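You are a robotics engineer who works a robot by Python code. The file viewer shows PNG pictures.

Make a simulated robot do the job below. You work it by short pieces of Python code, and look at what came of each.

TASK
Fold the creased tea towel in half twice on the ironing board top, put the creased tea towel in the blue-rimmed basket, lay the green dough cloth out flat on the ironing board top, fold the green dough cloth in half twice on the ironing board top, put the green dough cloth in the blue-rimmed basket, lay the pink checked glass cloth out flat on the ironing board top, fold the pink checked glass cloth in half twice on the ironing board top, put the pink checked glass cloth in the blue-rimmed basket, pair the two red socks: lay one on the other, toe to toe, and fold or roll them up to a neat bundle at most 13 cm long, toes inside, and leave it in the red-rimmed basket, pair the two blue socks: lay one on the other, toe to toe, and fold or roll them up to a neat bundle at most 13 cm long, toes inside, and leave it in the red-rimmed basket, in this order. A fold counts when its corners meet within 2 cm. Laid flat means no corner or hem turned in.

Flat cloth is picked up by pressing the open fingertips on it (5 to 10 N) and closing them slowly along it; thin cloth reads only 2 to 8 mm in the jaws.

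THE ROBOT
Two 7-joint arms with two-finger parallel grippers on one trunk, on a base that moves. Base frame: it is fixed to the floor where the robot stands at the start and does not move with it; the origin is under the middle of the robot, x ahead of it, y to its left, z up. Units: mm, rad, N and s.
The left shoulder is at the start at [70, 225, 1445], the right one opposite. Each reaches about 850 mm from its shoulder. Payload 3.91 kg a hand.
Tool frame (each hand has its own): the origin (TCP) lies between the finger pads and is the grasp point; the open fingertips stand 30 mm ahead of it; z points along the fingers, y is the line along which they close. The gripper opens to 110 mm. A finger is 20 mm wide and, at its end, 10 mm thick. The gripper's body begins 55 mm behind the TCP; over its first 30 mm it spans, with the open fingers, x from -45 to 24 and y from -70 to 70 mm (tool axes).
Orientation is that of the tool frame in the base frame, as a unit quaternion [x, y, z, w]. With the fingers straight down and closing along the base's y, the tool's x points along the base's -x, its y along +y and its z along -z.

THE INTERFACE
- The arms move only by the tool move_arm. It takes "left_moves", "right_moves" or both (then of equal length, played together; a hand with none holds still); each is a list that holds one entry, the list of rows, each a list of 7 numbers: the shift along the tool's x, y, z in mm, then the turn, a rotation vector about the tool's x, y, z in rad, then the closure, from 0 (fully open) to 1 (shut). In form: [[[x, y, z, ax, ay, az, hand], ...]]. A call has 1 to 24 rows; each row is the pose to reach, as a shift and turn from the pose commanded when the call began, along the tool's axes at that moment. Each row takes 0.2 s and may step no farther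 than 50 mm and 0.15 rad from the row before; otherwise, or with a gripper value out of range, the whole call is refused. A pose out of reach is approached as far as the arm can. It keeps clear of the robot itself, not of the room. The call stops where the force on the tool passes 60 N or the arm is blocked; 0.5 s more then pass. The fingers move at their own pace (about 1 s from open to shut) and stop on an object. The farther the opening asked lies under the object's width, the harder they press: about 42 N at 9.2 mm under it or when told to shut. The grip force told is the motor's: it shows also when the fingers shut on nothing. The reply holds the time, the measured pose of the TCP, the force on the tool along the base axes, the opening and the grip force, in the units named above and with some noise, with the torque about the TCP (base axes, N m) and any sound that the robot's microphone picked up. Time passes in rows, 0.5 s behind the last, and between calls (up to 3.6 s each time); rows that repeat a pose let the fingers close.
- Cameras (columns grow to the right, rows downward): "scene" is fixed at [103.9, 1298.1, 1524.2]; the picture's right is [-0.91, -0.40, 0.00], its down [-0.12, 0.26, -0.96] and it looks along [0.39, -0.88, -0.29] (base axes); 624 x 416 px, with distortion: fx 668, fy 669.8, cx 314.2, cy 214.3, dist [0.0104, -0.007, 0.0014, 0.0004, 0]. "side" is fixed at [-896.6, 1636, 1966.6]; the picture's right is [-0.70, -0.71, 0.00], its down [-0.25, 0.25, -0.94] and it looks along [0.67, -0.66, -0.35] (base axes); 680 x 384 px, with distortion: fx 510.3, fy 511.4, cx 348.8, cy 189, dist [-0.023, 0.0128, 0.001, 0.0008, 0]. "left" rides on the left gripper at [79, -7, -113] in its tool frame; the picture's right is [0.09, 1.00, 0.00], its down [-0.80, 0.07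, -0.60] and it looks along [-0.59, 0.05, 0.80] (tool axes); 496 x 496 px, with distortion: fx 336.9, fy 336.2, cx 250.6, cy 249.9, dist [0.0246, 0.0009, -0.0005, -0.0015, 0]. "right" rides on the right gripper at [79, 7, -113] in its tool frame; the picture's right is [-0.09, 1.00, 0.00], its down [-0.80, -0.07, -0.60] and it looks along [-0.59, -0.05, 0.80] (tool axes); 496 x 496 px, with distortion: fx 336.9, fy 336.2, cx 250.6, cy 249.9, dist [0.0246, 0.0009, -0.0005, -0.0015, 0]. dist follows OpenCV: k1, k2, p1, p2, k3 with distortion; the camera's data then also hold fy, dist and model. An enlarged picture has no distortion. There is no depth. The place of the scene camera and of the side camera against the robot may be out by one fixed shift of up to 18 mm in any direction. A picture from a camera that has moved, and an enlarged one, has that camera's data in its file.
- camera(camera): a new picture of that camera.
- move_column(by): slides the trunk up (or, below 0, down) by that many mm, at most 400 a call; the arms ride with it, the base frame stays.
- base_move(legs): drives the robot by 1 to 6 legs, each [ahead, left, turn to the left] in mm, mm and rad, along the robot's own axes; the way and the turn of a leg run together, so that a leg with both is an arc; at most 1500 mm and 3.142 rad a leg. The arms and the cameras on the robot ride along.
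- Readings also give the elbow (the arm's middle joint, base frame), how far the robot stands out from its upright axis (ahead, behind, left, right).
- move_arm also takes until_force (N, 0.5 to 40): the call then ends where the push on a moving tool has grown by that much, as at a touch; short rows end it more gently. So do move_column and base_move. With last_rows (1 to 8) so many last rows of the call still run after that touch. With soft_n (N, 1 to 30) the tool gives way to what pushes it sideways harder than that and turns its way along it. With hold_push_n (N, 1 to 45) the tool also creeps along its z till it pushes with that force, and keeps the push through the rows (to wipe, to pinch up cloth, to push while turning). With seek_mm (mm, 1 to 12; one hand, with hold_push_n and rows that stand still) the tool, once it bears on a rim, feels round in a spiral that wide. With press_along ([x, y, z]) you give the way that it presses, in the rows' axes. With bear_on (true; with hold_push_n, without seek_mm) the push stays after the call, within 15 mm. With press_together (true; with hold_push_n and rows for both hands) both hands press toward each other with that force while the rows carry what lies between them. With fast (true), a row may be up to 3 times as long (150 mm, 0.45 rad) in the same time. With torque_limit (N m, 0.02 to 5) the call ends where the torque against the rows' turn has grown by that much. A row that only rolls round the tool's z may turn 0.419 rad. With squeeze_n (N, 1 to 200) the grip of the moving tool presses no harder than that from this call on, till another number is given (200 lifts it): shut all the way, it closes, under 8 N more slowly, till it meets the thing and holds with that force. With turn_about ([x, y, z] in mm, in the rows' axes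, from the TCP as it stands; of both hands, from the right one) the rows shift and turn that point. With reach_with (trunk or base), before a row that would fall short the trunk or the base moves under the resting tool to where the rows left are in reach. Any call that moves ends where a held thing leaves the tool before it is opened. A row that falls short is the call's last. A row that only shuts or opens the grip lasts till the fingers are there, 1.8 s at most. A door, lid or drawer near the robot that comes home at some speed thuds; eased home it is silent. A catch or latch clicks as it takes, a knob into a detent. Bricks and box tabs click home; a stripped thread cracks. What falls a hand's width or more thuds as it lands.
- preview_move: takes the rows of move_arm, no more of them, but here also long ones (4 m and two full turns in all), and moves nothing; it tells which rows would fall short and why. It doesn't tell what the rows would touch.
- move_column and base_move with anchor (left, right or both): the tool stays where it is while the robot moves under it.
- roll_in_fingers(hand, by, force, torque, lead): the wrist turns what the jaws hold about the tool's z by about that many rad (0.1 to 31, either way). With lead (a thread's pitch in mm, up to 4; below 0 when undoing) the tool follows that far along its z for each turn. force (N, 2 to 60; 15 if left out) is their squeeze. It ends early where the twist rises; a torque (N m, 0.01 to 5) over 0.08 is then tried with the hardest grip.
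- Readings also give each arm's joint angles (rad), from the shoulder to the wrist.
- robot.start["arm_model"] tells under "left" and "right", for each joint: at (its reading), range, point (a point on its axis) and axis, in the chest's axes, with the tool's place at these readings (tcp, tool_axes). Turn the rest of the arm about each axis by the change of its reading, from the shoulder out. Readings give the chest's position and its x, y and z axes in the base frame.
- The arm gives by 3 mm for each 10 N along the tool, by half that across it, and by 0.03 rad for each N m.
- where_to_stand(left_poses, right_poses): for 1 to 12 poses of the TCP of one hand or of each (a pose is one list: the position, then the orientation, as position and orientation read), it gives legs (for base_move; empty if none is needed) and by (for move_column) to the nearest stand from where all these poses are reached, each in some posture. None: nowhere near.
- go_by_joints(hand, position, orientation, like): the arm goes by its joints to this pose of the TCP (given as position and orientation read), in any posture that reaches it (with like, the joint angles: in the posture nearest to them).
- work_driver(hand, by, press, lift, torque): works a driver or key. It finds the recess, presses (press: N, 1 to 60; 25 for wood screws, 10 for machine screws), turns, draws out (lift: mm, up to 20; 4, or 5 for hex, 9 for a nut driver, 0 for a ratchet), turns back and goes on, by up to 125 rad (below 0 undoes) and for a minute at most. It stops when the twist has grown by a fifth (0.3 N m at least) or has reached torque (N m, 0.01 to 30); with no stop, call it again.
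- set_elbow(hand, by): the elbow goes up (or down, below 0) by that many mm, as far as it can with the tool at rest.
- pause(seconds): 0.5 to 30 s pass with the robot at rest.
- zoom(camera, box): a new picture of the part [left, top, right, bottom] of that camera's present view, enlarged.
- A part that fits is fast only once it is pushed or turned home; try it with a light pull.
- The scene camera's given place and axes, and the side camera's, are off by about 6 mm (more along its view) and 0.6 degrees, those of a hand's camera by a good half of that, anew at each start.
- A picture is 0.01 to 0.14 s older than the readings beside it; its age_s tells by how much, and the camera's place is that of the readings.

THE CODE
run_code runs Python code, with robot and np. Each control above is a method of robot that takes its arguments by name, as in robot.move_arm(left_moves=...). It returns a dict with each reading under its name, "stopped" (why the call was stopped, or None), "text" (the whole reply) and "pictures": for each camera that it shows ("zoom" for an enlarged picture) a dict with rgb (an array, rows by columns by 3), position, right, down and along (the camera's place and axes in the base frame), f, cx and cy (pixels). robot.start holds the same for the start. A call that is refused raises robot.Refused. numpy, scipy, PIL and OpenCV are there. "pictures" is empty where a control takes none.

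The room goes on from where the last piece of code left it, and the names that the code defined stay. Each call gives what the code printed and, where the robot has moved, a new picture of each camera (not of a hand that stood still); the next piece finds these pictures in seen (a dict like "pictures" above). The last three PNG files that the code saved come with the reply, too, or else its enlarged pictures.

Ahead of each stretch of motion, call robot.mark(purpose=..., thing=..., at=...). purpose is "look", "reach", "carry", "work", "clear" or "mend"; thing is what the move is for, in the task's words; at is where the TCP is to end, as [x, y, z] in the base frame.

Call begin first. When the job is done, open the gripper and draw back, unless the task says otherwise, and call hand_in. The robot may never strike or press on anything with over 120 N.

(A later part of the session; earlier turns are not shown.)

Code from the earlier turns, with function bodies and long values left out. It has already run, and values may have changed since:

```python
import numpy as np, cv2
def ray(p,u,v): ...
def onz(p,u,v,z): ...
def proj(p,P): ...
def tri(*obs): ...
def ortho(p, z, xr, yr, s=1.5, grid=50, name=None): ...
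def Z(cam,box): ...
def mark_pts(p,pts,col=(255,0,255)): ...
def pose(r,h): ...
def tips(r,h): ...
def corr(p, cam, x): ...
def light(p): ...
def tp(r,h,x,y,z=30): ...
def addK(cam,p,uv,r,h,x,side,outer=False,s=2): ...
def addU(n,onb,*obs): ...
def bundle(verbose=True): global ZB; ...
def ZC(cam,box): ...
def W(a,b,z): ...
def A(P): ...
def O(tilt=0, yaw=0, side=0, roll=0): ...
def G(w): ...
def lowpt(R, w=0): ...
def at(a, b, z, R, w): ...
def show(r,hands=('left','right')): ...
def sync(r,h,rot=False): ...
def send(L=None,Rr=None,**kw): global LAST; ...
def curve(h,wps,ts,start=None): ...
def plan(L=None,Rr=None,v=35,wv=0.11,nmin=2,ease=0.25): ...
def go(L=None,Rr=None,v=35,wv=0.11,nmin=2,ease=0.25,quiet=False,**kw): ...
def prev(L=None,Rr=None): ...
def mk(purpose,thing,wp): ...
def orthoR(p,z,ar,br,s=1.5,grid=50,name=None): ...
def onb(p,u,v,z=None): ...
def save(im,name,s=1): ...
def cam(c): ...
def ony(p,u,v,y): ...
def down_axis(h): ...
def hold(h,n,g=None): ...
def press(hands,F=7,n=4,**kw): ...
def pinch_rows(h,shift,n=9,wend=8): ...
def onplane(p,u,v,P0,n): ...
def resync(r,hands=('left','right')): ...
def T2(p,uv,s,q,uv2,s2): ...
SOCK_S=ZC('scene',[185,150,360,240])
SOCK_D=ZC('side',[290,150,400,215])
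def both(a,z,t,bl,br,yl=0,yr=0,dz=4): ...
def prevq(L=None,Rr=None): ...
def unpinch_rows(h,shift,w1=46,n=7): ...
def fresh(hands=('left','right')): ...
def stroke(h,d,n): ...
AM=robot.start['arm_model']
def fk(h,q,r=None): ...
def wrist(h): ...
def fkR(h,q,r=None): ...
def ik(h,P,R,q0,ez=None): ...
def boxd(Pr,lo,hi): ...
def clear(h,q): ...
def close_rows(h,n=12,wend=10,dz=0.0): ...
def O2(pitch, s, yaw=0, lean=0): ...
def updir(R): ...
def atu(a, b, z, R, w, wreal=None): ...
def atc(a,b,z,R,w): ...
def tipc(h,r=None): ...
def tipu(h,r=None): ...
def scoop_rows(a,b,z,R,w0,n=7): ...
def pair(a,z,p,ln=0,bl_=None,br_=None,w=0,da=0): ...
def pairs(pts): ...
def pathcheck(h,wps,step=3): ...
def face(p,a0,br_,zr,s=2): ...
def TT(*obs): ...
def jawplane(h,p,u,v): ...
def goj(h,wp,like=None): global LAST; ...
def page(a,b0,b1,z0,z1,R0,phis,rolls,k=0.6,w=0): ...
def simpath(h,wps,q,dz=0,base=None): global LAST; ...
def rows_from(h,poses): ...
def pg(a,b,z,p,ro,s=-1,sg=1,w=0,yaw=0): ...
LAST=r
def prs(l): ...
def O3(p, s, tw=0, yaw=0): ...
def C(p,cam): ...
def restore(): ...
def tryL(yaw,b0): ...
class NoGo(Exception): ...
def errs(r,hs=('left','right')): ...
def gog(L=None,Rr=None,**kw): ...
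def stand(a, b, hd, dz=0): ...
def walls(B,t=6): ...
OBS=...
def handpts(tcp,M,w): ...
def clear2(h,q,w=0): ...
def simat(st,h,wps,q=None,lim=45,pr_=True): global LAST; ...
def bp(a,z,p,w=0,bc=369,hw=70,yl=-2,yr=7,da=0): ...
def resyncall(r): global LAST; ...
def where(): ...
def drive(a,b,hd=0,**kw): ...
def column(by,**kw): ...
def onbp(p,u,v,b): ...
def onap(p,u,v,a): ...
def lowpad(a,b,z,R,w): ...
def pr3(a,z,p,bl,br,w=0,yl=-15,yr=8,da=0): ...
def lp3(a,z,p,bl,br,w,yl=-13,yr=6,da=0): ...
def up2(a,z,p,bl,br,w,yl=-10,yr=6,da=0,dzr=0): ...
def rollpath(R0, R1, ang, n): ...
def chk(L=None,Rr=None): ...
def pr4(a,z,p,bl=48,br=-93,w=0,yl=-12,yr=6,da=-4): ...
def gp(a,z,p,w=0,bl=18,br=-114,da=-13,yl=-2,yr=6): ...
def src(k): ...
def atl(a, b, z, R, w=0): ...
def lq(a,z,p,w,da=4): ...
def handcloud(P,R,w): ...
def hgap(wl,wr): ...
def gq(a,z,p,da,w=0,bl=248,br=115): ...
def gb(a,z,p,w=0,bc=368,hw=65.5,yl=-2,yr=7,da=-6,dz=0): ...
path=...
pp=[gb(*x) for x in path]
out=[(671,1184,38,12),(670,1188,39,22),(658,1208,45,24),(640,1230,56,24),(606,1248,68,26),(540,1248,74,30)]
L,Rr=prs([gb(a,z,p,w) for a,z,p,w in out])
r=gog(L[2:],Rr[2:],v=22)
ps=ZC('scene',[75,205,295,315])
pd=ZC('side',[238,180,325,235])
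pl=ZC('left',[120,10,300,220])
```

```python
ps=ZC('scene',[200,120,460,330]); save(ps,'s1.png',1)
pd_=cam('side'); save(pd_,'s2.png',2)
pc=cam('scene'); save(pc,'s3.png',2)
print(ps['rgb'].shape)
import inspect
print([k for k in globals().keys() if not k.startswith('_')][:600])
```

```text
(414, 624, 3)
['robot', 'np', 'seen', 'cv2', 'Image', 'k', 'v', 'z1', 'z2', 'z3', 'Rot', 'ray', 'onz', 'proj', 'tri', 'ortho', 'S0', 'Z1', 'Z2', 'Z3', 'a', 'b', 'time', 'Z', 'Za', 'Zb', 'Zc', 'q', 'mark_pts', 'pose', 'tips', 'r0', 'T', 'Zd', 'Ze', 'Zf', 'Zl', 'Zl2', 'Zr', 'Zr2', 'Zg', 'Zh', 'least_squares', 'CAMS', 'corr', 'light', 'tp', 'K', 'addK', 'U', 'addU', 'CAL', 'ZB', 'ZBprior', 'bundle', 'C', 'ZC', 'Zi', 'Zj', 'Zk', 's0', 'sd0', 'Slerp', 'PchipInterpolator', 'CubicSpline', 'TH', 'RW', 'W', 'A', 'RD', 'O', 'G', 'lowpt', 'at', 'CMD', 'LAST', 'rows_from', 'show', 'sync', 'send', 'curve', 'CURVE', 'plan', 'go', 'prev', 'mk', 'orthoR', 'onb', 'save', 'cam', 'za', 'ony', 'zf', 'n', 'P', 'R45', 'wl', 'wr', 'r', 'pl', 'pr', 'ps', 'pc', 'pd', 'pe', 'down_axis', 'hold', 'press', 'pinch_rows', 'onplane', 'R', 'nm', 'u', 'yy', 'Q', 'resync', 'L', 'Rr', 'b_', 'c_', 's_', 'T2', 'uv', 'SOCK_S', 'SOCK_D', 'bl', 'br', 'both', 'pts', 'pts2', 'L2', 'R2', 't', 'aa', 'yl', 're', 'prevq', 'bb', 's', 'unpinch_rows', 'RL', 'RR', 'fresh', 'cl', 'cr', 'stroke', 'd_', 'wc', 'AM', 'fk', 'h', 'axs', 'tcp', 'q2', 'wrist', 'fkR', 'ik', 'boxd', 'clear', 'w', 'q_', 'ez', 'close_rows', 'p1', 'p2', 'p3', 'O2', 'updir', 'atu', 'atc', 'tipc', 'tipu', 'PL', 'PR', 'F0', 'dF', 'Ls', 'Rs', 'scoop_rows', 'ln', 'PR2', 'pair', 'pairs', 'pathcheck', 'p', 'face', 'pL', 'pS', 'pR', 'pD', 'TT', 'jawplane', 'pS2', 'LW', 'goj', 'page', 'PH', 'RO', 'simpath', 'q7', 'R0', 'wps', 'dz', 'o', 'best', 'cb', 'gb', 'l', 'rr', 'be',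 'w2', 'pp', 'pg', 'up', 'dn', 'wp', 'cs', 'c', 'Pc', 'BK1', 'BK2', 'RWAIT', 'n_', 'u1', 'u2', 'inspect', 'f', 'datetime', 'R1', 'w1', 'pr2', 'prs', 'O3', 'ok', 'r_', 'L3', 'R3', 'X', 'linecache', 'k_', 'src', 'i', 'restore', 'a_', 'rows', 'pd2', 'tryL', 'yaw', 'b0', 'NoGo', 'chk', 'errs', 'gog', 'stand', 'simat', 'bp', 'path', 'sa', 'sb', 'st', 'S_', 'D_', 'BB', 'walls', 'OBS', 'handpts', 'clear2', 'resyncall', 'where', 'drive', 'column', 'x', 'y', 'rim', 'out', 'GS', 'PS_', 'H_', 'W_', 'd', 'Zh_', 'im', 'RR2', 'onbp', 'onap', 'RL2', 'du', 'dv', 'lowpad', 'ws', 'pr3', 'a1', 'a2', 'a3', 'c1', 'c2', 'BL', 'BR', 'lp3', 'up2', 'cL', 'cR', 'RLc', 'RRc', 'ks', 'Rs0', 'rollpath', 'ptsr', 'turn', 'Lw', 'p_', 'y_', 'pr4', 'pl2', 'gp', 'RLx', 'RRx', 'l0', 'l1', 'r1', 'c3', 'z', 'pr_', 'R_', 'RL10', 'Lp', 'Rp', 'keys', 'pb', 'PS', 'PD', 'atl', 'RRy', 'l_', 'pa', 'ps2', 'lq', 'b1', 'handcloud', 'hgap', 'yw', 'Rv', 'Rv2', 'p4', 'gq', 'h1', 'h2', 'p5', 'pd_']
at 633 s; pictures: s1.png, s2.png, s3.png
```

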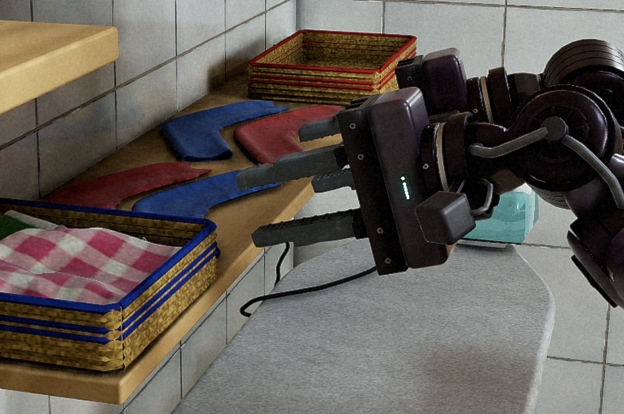

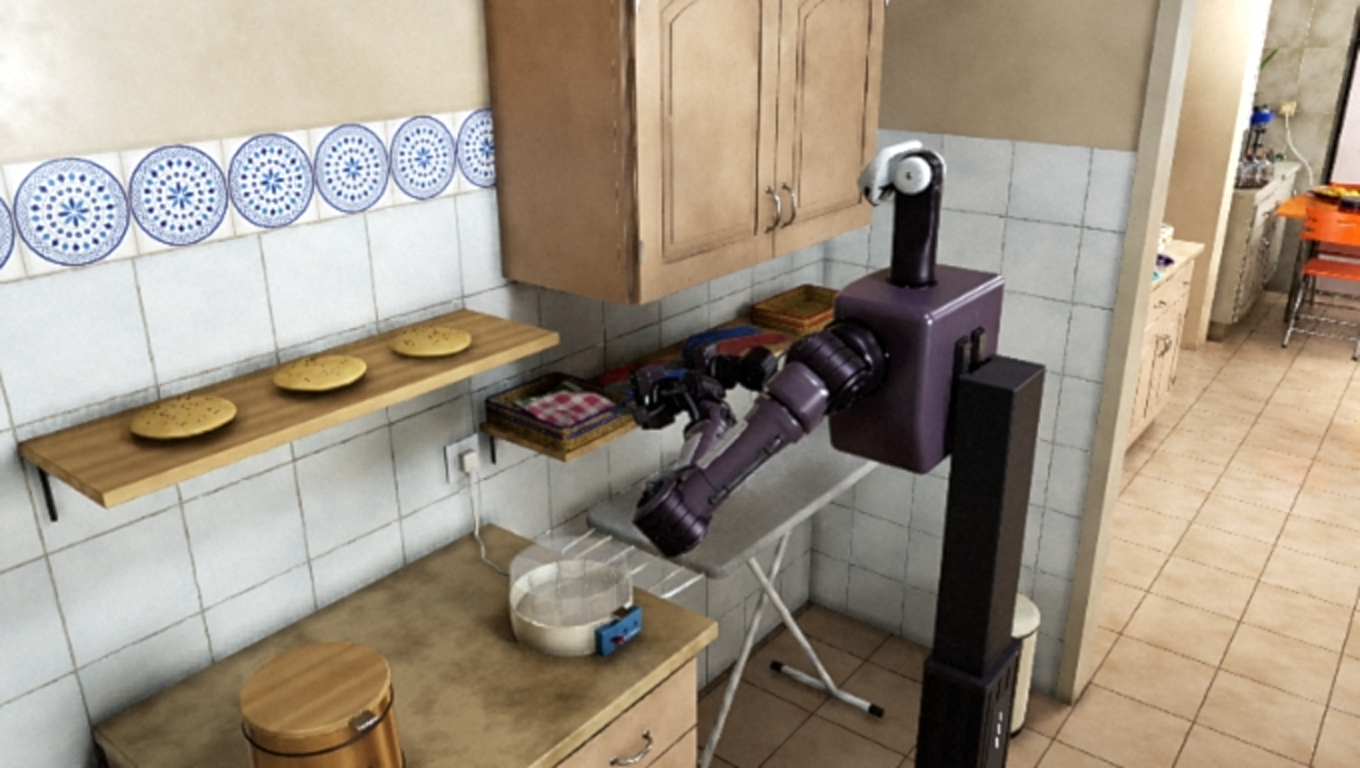

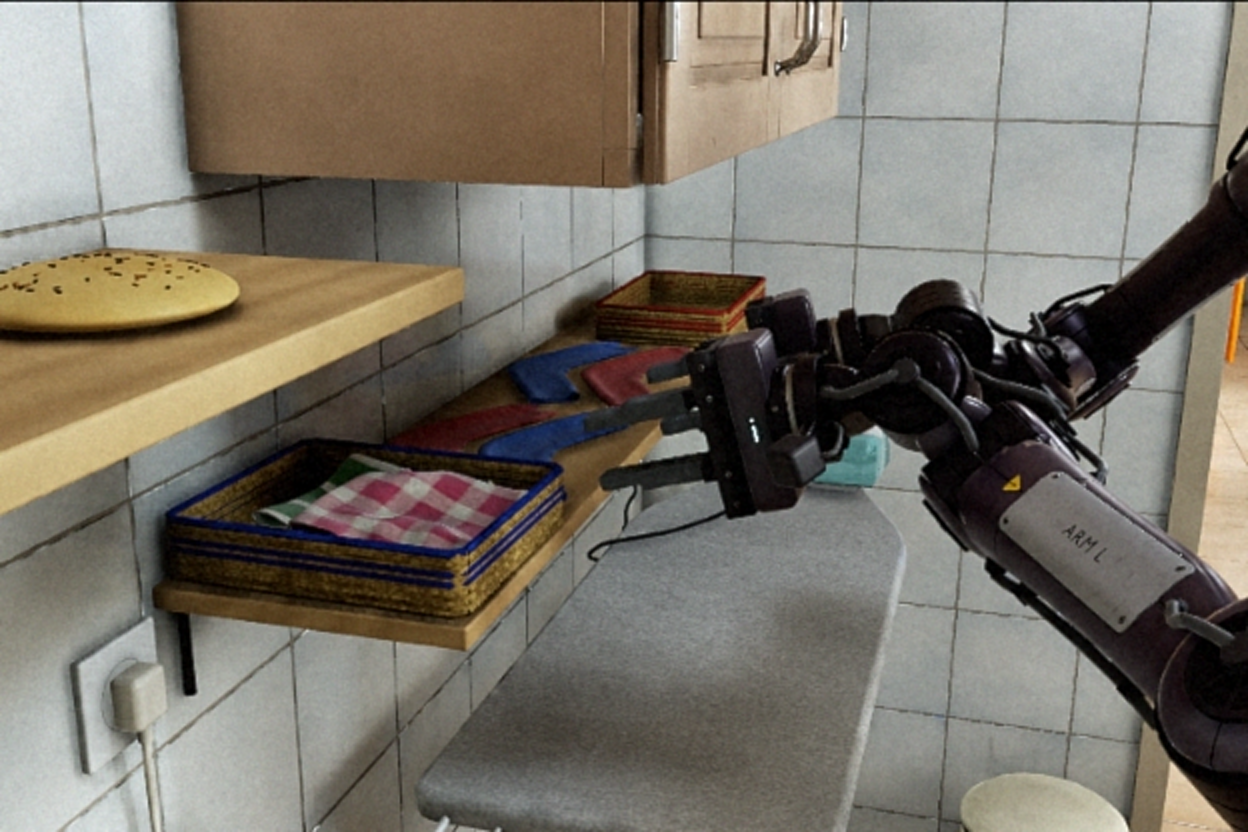

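```python
print(SOCK_S['rgb'].shape,SOCK_D['rgb'].shape, SOCK_S.keys())
save(SOCK_S,'s1.png',2); save(SOCK_D,'s2.png',2)
o=orthoR(SOCK_S,1136,(590,890),(-720,320),1.4); save(o,'s3.png',1)
```

```text
(414, 624, 3) (385, 680, 3) dict_keys(['position', 'right', 'down', 'along', 'f', 'cx', 'cy', 'age_s', 'rgb'])
at 633 s; pictures: s1.png, s2.png, s3.png
```

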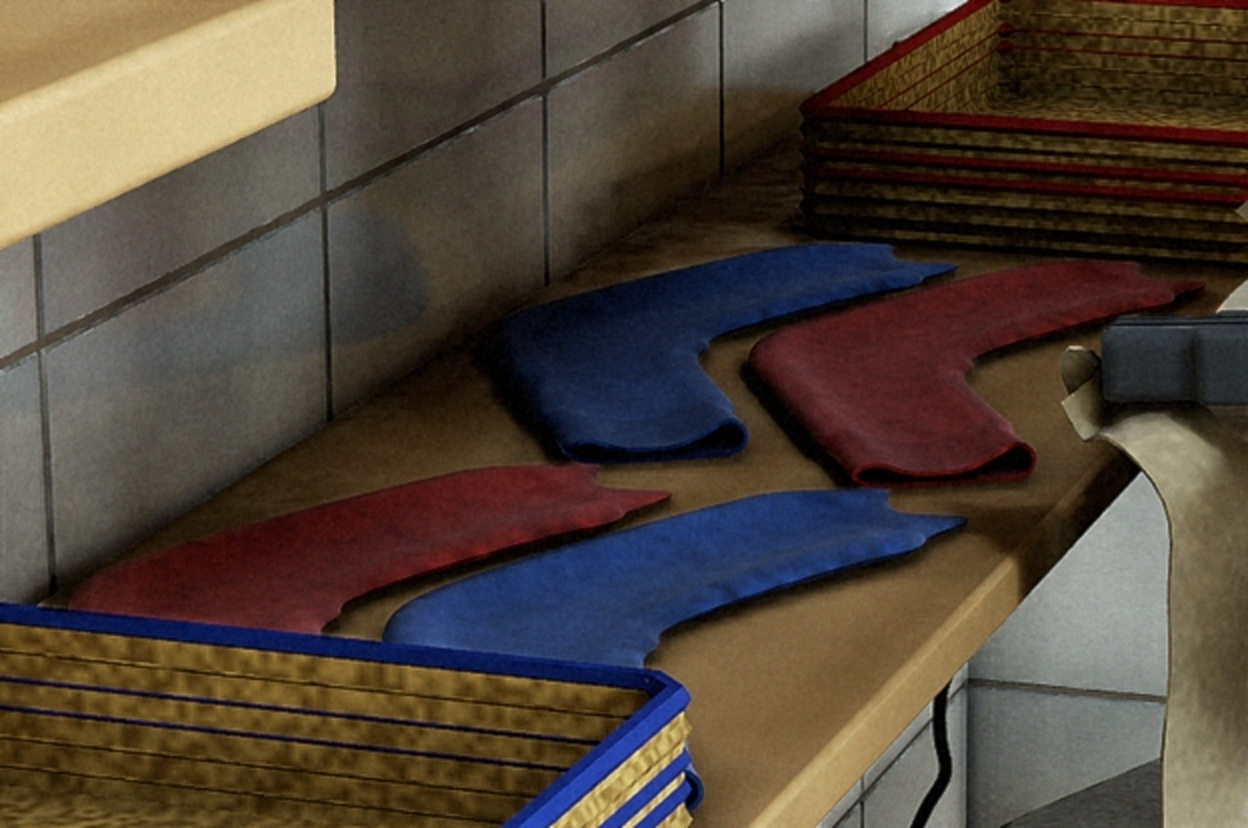

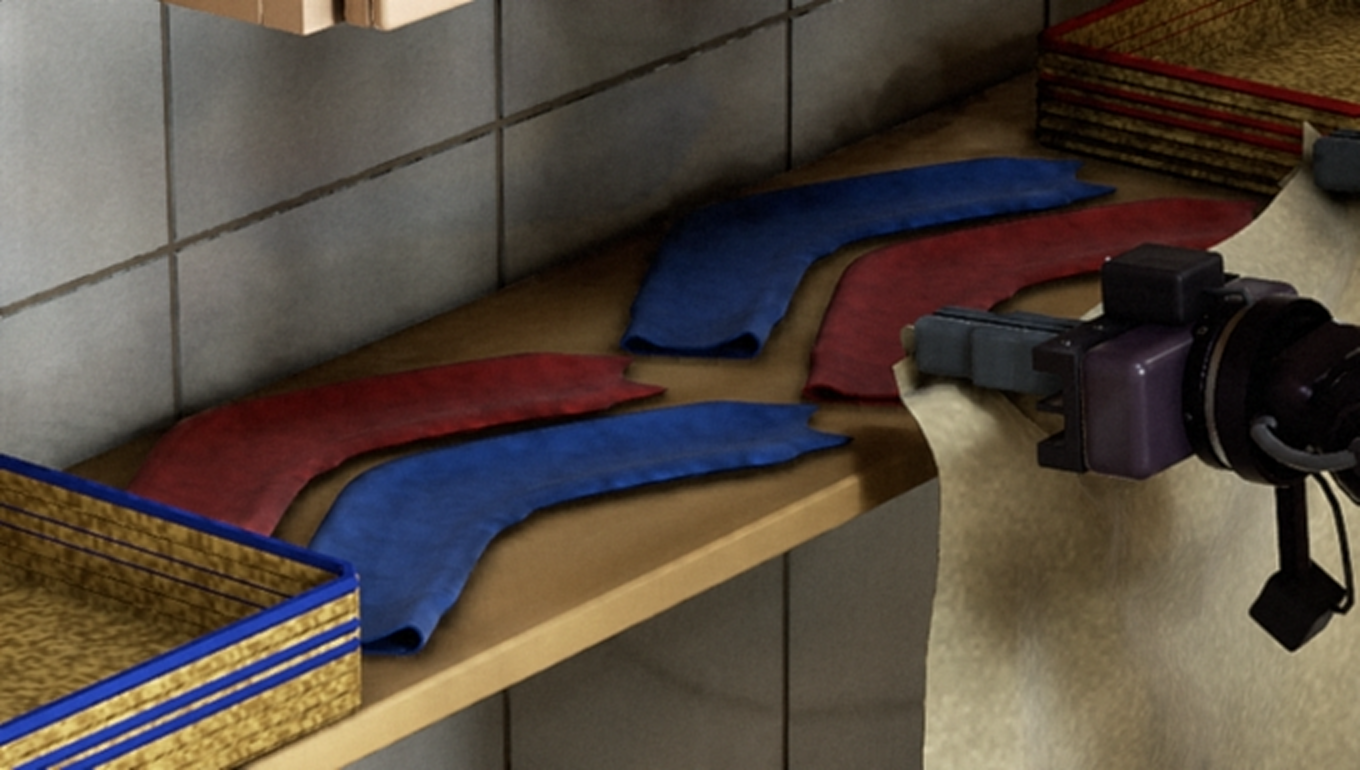

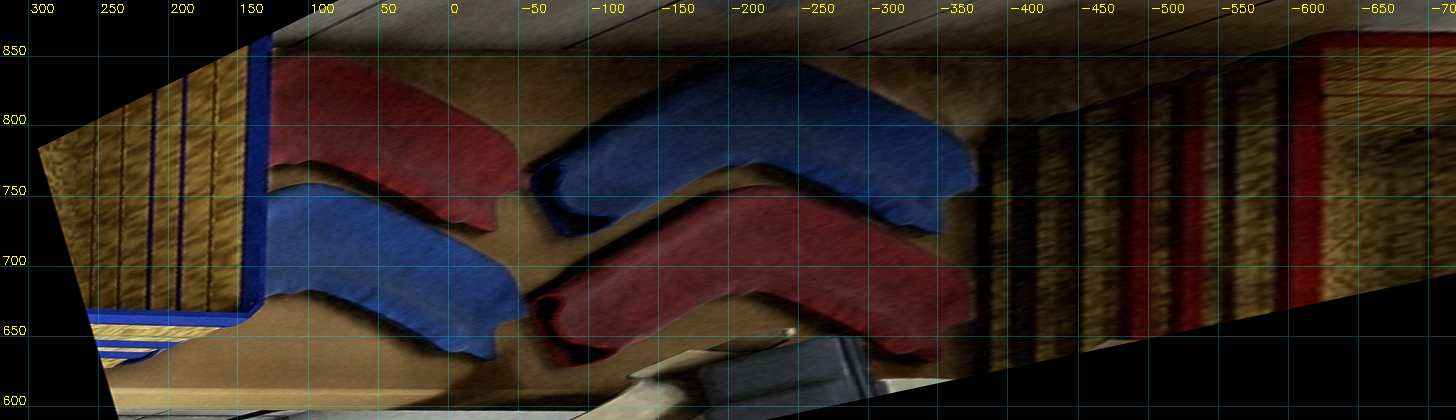

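```python
pb1=ZC('scene',[440,320,584,416]); save(pb1,'s1.png',1)
pb2=ZC('side',[400,240,640,376]); save(pb2,'s2.png',1)
pb3=ZC('scene',[285,115,405,195]); save(pb3,'s3.png',2)
for h in('left','right'):
    print(h,np.round(AM[h]['range'],2).tolist(),np.round(LAST[h+'_joint angles'],2))
    pts,axs,tcp,M=fkR(h,np.array(LAST[h+'_joint angles'])); print(np.array([A(p) for p in pts]).round(),A(tcp).round())
print(LAST['text'])
```

```text
left [[-1.15, 2.97], [-0.4, 2.57], [-2.57, 2.57], [0.03, 2.51], [-1.47, 1.47], [-2.01, 2.01], [-3.0, 3.0]] [ 0.55  0.78 -1.12  2.17  0.8  -1.02 -1.07]
[[  28.  464. 1444.]
 [  28.  534. 1444.]
 [  62.  598. 1390.]
 [ 153.  733. 1257.]
 [ 273.  473. 1266.]
 [ 325.  442. 1309.]
 [ 377.  440. 1294.]] [ 507.  435. 1258.]
right [[-1.15, 2.97], [-0.4, 2.57], [-2.57, 2.57], [0.03, 2.51], [-1.47, 1.47], [-2.01, 2.01], [-3.0, 3.0]] [ 0.69  0.42 -1.33  2.    1.09 -1.05 -1.34]
[[  27.  154. 1444.]
 [  27.   84. 1444.]
 [  79.   47. 1381.]
 [ 209.  -22. 1230.]
 [ 268.  256. 1259.]
 [ 320.  275. 1310.]
 [ 372.  282. 1295.]] [ 501.  298. 1259.]
t: 632.7
left_position: [443.2, 505.0, 1255.2]
left_orientation: [0.529, 0.597, 0.446, 0.405]
left_ft_force: [-0.9, 0.9, 2.6]
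left_ft_torque: [-0.15, 0.29, -0.16]
left_width: 30.6
left_finger_force: 0.1
left_joint angles: [0.548, 0.785, -1.122, 2.171, 0.805, -1.018, -1.072]
left_elbow: [46.0, 747.0, 1257.0]
right_position: [456.6, 367.9, 1256.4]
right_orientation: [0.627, -0.496, 0.355, -0.485]
right_ft_force: [-0.9, -1.9, -0.9]
right_ft_torque: [0.08, -0.24, 0.13]
right_width: 30.4
right_finger_force: 0.1
right_joint angles: [0.688, 0.424, -1.33, 2.002, 1.093, -1.052, -1.34]
right_elbow: [210.0, 8.0, 1230.0]
left joints allow a turn about the tool's z of: [4.712, -3.316]
right joints allow a turn about the tool's z of: [2.618, -5.236]
trunk travel left (down, up): [-940.0, 0.0]
robot x, y, heading: [-83.2, 297.9, 0.139]
stands out: [590.0, 260.0, 500.0, 400.0]
chest position: [-82.1, 301.2, 1444.1]
chest axes: [[0.99, 0.1408, -0.0032], [-0.1408, 0.99, -0.0009], [0.003, 0.0014, 1.0]]
at 633 s; pictures: s1.png, s2.png, s3.png
```

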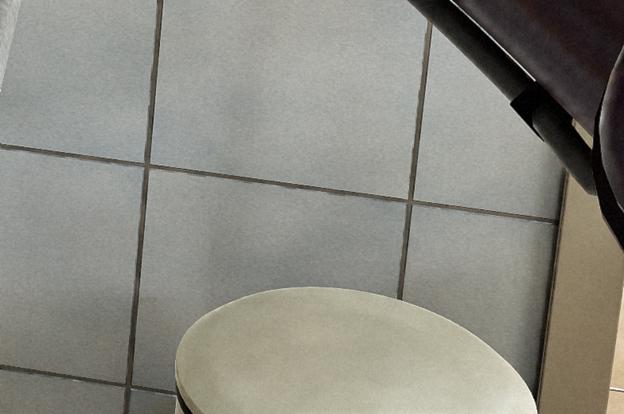

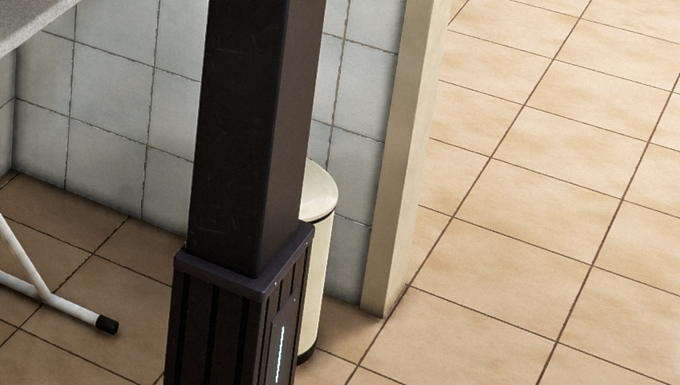

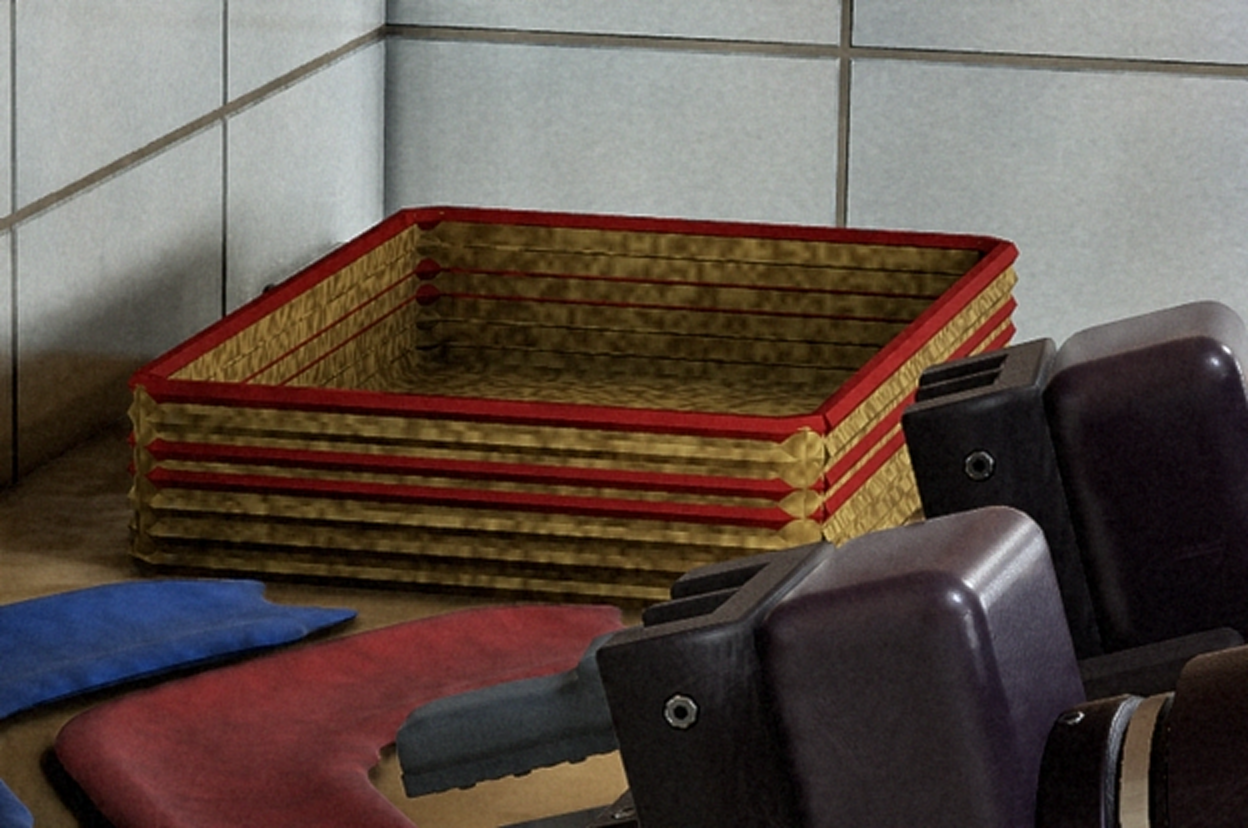

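```python
print('wall foot',onb(pb2,360,305,0),onb(pb2,385,317,0),onb(pb2,15,172,0),onb(pb2,130,217,0),onb(pb2,408,283,0))
print('board foot',onb(pb2,117,328,12),onb(pb2,45,298,12))
print('bin base right',onb(pb2,316,350,0),onb(pb2,300,366,0))
for z in (400,430,460,490,520):
    print(z,'scene L',onb(pb1,176,370,z),'R',onb(pb1,537,412,z),'far',onb(pb1,310,288,z),'| side R',onb(pb2,338,198,z),'near',onb(pb2,305,222,z),'far',onb(pb2,307,158,z))
for u,v in((132,378),(405,210),(1016,245),(825,418)): print('rim',onb(pb3,u/2,v/2,1181))
print('base',onb(pb3,135/2,565/2,1132),onb(pb3,640/2,602/2,1132))
print('corner wall',onap(pb3,385/2,100/2,868))
```

```text
wall foot [  -3.1 -889.3   -0. ] [ -57.9 -882.3    0. ] [ 838.6 -878.6    0. ] [ 529.6 -880.1    0. ] [  -60.8 -1025.5     0. ]
board foot [ 365.8 -498.    12. ] [ 531.9 -492.1   12. ]
bin base right [  19.9 -695.2    0. ] [  28.2 -629.7    0. ]
400 scene L [ 275.7 -584.   400. ] R [  36.1 -600.   400. ] far [ 185.3 -723.6  400. ] | side R [   3.6 -637.1  400. ] near [  25.  -524.9  400. ] far [ 100.7 -735.1  400. ]
430 scene L [ 275.9 -534.5  430. ] R [  42.7 -550.   430. ] far [ 187.9 -670.3  430. ] | side R [  -9.  -591.3  430. ] near [  12.  -481.2  430. ] far [  86.2 -687.4  430. ]
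460 scene L [ 276.1 -485.   460. ] R [  49.3 -500.   460. ] far [ 190.5 -617.   460. ] | side R [ -21.6 -545.4  460. ] near [  -1.  -437.5  460. ] far [  71.7 -639.7  460. ]
490 scene L [ 276.4 -435.4  490. ] R [  56.  -450.1  490. ] far [ 193.2 -563.8  490. ] | side R [ -34.3 -499.6  490. ] near [ -14.1 -393.9  490. ] far [  57.2 -592.   490. ]
520 scene L [ 276.6 -385.9  520. ] R [  62.6 -400.1  520. ] far [ 195.8 -510.5  520. ] | side R [ -46.9 -453.8  520. ] near [ -27.1 -350.2  520. ] far [  42.7 -544.3  520. ]
rim [ 797.  -401.7 1181. ]
rim [ 796.1 -669.  1181. ]
rim [ 615.5 -664.6 1181. ]
rim [ 617.1 -403.7 1181. ]
base [ 796.5 -402.6 1132. ] [ 662.4 -399.3 1132. ]
corner wall [ 868.  -913.7 1173.9]
at 633 s; pictures: none, as the robot has not moved
```

```python
RB=dict(a0=616,a1=798,b0=-667,b1=-401,z=1182)
OBS['rb']=walls(RB); OBS['side']=[((-60,-1030,0),(870,-880,2500))]
ZS=1132.
def PO(p,yaw=0,side=0): return O(p,yaw,side,180)
def atp(a,b,z,R,w):
    # lowest edge of the fingertips (camera up) centred at the room point
    return (W(a,b,z)-R.apply([-10,0,30]),R,G(w))
print(A(PO(45).apply([1,0,0])).round(2),A(PO(45).apply([0,1,0])).round(2),A(PO(45).apply([0,0,1])).round(2))
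for sa,sb,dz in((-20,-60,0),(20,-60,0),(20,-60,-100)):
    st=stand(sa,sb,0,dz); print('stand',sa,sb,dz)
    Lw=[atp(672,-105,1180,PO(45,0),56),atp(672,-105,ZS+4,PO(45,0),56),atp(625,-105,ZS+4,PO(45,0),56),atp(765,213,ZS+4,PO(42,10),56)]
    Rw=[atp(668,-328,1180,PO(45,0),56),atp(668,-328,ZS+4,PO(45,0),56),atp(621,-328,ZS+4,PO(45,0),56),atp(761,-8,ZS+4,PO(42,10),56)]
    simat(st,'left',Lw); simat(st,'right',Rw)
```

```text
[0.71 0.   0.71] [ 0. -1.  0.] [ 0.71  0.   -0.71]
stand -20 -60 0
   l 0.0 [0.88, -0.0, -0.83, 1.24, -0.26, -1.3, -2.07] el [287.0, 152.0, 1264.0] wr [524.0, -105.0, 1343.0] {'cup': 38}
   l 0.0 [0.86, 0.02, -0.91, 1.19, -0.21, -1.22, -2.04] el [282.0, 158.0, 1258.0] wr [524.0, -105.0, 1299.0] {'shelf': 4}
   l 0.0 [0.78, 0.09, -0.95, 1.41, -0.19, -1.32, -2.01] el [265.0, 179.0, 1238.0] wr [477.0, -105.0, 1299.0] {'shelf': 4}
   l 0.0 [0.91, 0.35, -0.47, 0.95, -0.52, -0.96, -2.16] el [283.0, 262.0, 1284.0] wr [627.0, 189.0, 1306.0] {'shelf': 4, 'bb': 3}
   r 0.0 [1.18, 0.91, -1.17, 1.55, -0.88, -0.59, -1.3] el [235.0, -507.0, 1377.0] wr [520.0, -328.0, 1343.0] {'cup': -6, 'rb': 35}
   r 0.0 [1.12, 0.9, -1.22, 1.52, -0.74, -0.59, -1.36] el [231.0, -506.0, 1363.0] wr [520.0, -328.0, 1299.0] {'shelf': 4, 'cup': 35, 'rb': 17}
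   r 0.0 [1.07, 1.03, -1.22, 1.72, -0.75, -0.63, -1.28] el [202.0, -529.0, 1369.0] wr [473.0, -328.0, 1299.0] {'shelf': 4, 'rb': 30}
   r 0.0 [1.29, -0.17, -1.1, 0.41, -0.6, -0.62, -1.78] el [331.0, -213.0, 1373.0] wr [623.0, -32.0, 1306.0] {'shelf': 4, 'cup': 25}
stand 20 -60 0
   l 0.0 [0.79, 0.04, -0.85, 1.43, -0.19, -1.4, -2.11] el [309.0, 166.0, 1242.0] wr [524.0, -105.0, 1343.0] {'cup': 38}
   l 0.0 [0.77, 0.07, -0.94, 1.38, -0.14, -1.31, -2.07] el [305.0, 174.0, 1238.0] wr [524.0, -105.0, 1299.0] {'shelf': 4}
   l 0.0 [0.71, 0.14, -1.0, 1.56, -0.11, -1.4, -2.03] el [291.0, 195.0, 1225.0] wr [477.0, -105.0, 1299.0] {'shelf': 4}
   l 0.0 [0.74, 0.38, -0.35, 1.21, -0.54, -1.07, -2.17] el [290.0, 272.0, 1249.0] wr [627.0, 189.0, 1306.0] {'shelf': 4, 'bb': 3}
   r 0.0 [1.16, 1.02, -1.18, 1.72, -0.9, -0.61, -1.21] el [250.0, -527.0, 1382.0] wr [520.0, -328.0, 1343.0] {'cup': -10, 'rb': 35}
   r 0.0 [1.09, 1.01, -1.24, 1.69, -0.74, -0.62, -1.29] el [247.0, -526.0, 1370.0] wr [520.0, -328.0, 1299.0] {'shelf': 4, 'cup': 33, 'rb': 17}
   r 0.0 [1.05, 1.13, -1.25, 1.88, -0.74, -0.67, -1.22] el [217.0, -545.0, 1378.0] wr [473.0, -328.0, 1299.0] {'shelf': 4, 'rb': 30}
   r 0.0 [1.27, 0.01, -1.26, 0.8, -0.75, -0.69, -1.46] el [376.0, -265.0, 1361.0] wr [623.0, -32.0, 1306.0] {'shelf': 4, 'cup': 20}
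stand 20 -60 -100
   l 0.0 [0.86, -0.07, -0.7, 1.48, -0.1, -1.59, -2.34] el [323.0, 134.0, 1162.0] wr [524.0, -105.0, 1343.0] {'cup': 39}
   l 0.0 [0.81, -0.02, -0.77, 1.47, -0.08, -1.51, -2.3] el [314.0, 147.0, 1149.0] wr [524.0, -105.0, 1299.0] {'shelf': 4}
   l 0.0 [0.75, 0.03, -0.83, 1.65, -0.06, -1.61, -2.25] el [301.0, 163.0, 1134.0] wr [477.0, -105.0, 1299.0] {'shelf': 4}
   l 0.0 [0.78, 0.18, -0.08, 1.33, -0.36, -1.36, -2.59] el [309.0, 222.0, 1149.0] wr [627.0, 189.0, 1306.0] {'shelf': 4, 'bb': 3}
   r 0.0 [1.43, 1.0, -1.19, 1.73, -1.18, -0.51, -1.04] el [265.0, -524.0, 1327.0] wr [520.0, -328.0, 1343.0] {'cup': -19, 'rb': 35}
   r 0.0 [1.35, 1.02, -1.24, 1.74, -1.05, -0.55, -1.09] el [258.0, -528.0, 1313.0] wr [520.0, -328.0, 1299.0] {'shelf': 4, 'cup': 27, 'rb': 17}
   r 0.0 [1.33, 1.14, -1.23, 1.94, -1.09, -0.57, -0.99] el [229.0, -546.0, 1317.0] wr [473.0, -328.0, 1299.0] {'shelf': 4, 'cup': 38, 'rb': 30}
   r 0.0 [1.5, 0.01, -1.33, 0.82, -1.01, -0.58, -1.21] el [387.0, -264.0, 1330.0] wr [623.0, -32.0, 1306.0] {'shelf': 4, 'cup': 15}
at 633 s; pictures: none, as the robot has not moved
```

```python
mk('reach','red socks',atp(660,-215,1200,PO(58),56))
r=drive(20,-60,0)
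Lw=[atp(650,-105,1200,PO(58,0),56)]; Rw=[atp(646,-328,1200,PO(58,0),56)]
show(r)
print(prevq(Lw,Rw))
l,r_=plan(Lw,Rw)
print([hgap(x,y) for x,y in zip(l,r_)])
simat(None,'left',l[::3]+l[-1:]); simat(None,'right',r_[::3]+r_[-1:])
ps=ZC('scene',[230,140,410,260]); save(ps,'s1.png',2)
```

```text
base (array([ 18.4, -67.9]), -0.25) None
left tip [ 599.9   58.5 1247.4] err [0. 0. 0.] 0.0 w 30.6 gf 0.1 F [-0.5  1.1  0.3] elb [ 212.  360. 1257.] q [ 0.55  0.79 -1.12  2.17  0.81 -1.02 -1.08]
right tip [ 593.8  -74.9 1247.6] err [0. 0. 0.] 0.0 w 30.4 gf 0.0 F [-2.2 -1.8 -2.1] elb [ 269. -395. 1230.] q [ 0.69  0.42 -1.33  2.    1.1  -1.05 -1.35]
t 635.0 stopped None chest z 1444.1 []
ok
[54, 49, 43, 38, 34, 31, 30, 30, 31, 33, 37, 43, 50, 59, 69, 78, 83]
   l 0.0 [0.56, 0.78, -1.12, 2.15, 0.76, -1.02, -1.08] el [216.0, 354.0, 1258.0] wr [391.0, 62.0, 1309.0] {}
   l 0.0 [0.65, 0.72, -1.17, 2.09, 0.63, -1.09, -1.23] el [240.0, 341.0, 1262.0] wr [404.0, 37.0, 1312.0] {}
   l 0.0 [0.74, 0.65, -1.19, 2.02, 0.45, -1.17, -1.37] el [264.0, 321.0, 1265.0] wr [420.0, 7.0, 1316.0] {}
   l 0.0 [0.8, 0.54, -1.19, 1.93, 0.26, -1.24, -1.52] el [286.0, 295.0, 1265.0] wr [436.0, -26.0, 1320.0] {}
   l 0.0 [0.85, 0.42, -1.18, 1.81, 0.09, -1.31, -1.68] el [306.0, 262.0, 1266.0] wr [452.0, -63.0, 1324.0] {'cup': 41}
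   l 0.0 [0.91, 0.3, -1.18, 1.69, -0.06, -1.36, -1.83] el [324.0, 227.0, 1272.0] wr [467.0, -99.0, 1325.0] {'cup': 40}
   l 0.0 [0.92, 0.28, -1.19, 1.66, -0.08, -1.36, -1.86] el [327.0, 222.0, 1273.0] wr [469.0, -105.0, 1325.0] {'cup': 40}
   r 0.0 [0.68, 0.45, -1.3, 2.01, 1.01, -1.06, -1.32] el [266.0, -408.0, 1229.0] wr [386.0, -109.0, 1310.0] {}
   r 0.0 [0.57, 0.62, -1.07, 2.08, 0.56, -1.07, -1.3] el [232.0, -453.0, 1233.0] wr [401.0, -156.0, 1314.0] {}
   r 0.0 [0.46, 0.72, -0.8, 2.11, 0.07, -1.05, -1.26] el [203.0, -482.0, 1238.0] wr [417.0, -203.0, 1319.0] {}
   r 0.0 [0.45, 0.82, -0.65, 2.09, -0.3, -0.99, -1.26] el [195.0, -505.0, 1258.0] wr [433.0, -247.0, 1324.0] {}
   r 0.0 [0.51, 0.93, -0.62, 2.04, -0.5, -0.91, -1.36] el [193.0, -527.0, 1285.0] wr [449.0, -287.0, 1326.0] {'cup': 41}
   r 0.0 [0.56, 1.02, -0.64, 1.98, -0.56, -0.84, -1.56] el [190.0, -543.0, 1309.0] wr [463.0, -323.0, 1325.0] {'cup': 40}
   r 0.0 [0.57, 1.03, -0.65, 1.97, -0.56, -0.83, -1.59] el [189.0, -545.0, 1313.0] wr [465.0, -328.0, 1325.0] {'cup': 40, 'rb': 39}
at 635 s; pictures: scene, right, left, side, s1.png
```

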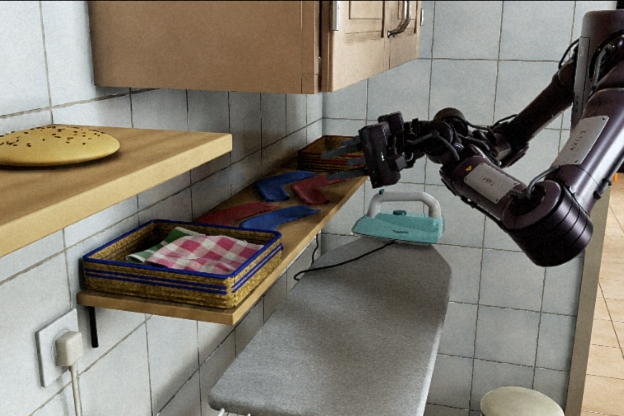

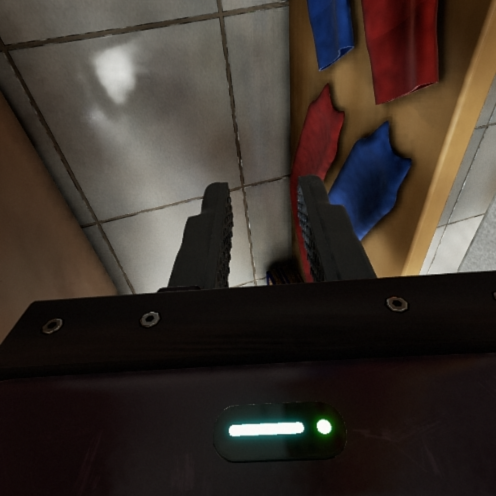

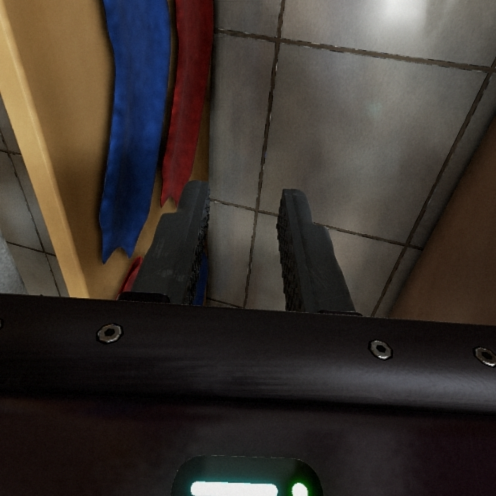

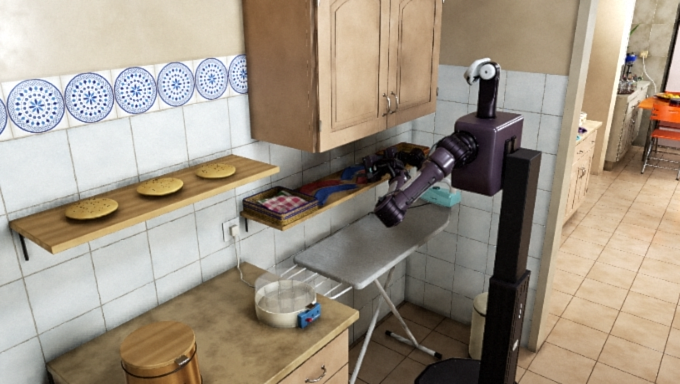

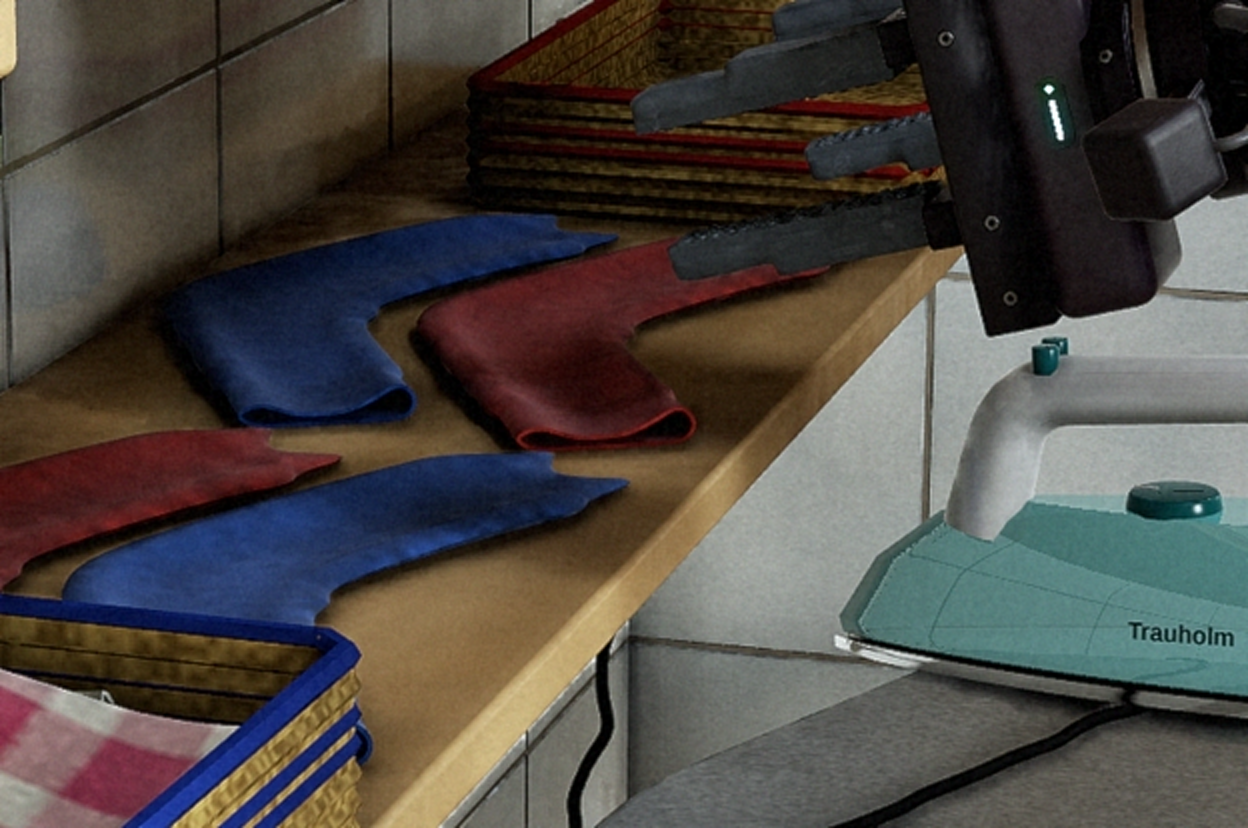

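```python
Lw=[atp(645,-105,1195,PO(58,0),56)]; Rw=[atp(641,-322,1195,PO(58,0),56)]
mk('reach','red sock (front)',Rw[-1])
r=gog(Lw,Rw)
for h in('left','right'): print(clear2(h,np.array(r[h+'_joint angles']),56))
pl=cam('left'); pr=cam('right')
save(pl,'s1.png',2); save(pr,'s2.png',2)
o1=orthoR(pl,1136,(570,880),(-420,60),2); o2=orthoR(pr,1136,(570,880),(-560,-80),2)
save(np.vstack([o1,o2]),'s3.png')
```

```text
left tip [ 644.8 -102.  1195. ] err [-0.3  3.  -0.1] 0.007 w 55.4 gf 0.0 F [0.1 0.7 1.4] elb [ 326.  232. 1275.] q [ 0.93  0.3  -1.22  1.69 -0.08 -1.38 -1.82]
right tip [ 639.6 -319.1 1195.1] err [-1.3  2.9  0.1] 0.003 w 56.3 gf 0.1 F [-2.1 -0.3 -1.2] elb [ 185. -546. 1323.] q [ 0.59  1.07 -0.71  2.   -0.54 -0.84 -1.55]
t 639.5 stopped None chest z 1444.1 []
{'shelf': 66, 'cup': 43, 'bread': 333, 'bb': 245, 'wall': 216, 'board': 318, 'rb': 240, 'side': 708}
{'shelf': 64, 'cup': 44, 'bread': 760, 'bb': 526, 'wall': 222, 'board': 317, 'rb': 46, 'side': 267}
at 640 s; pictures: scene, right, left, side, s1.png, s2.png, s3.png
```

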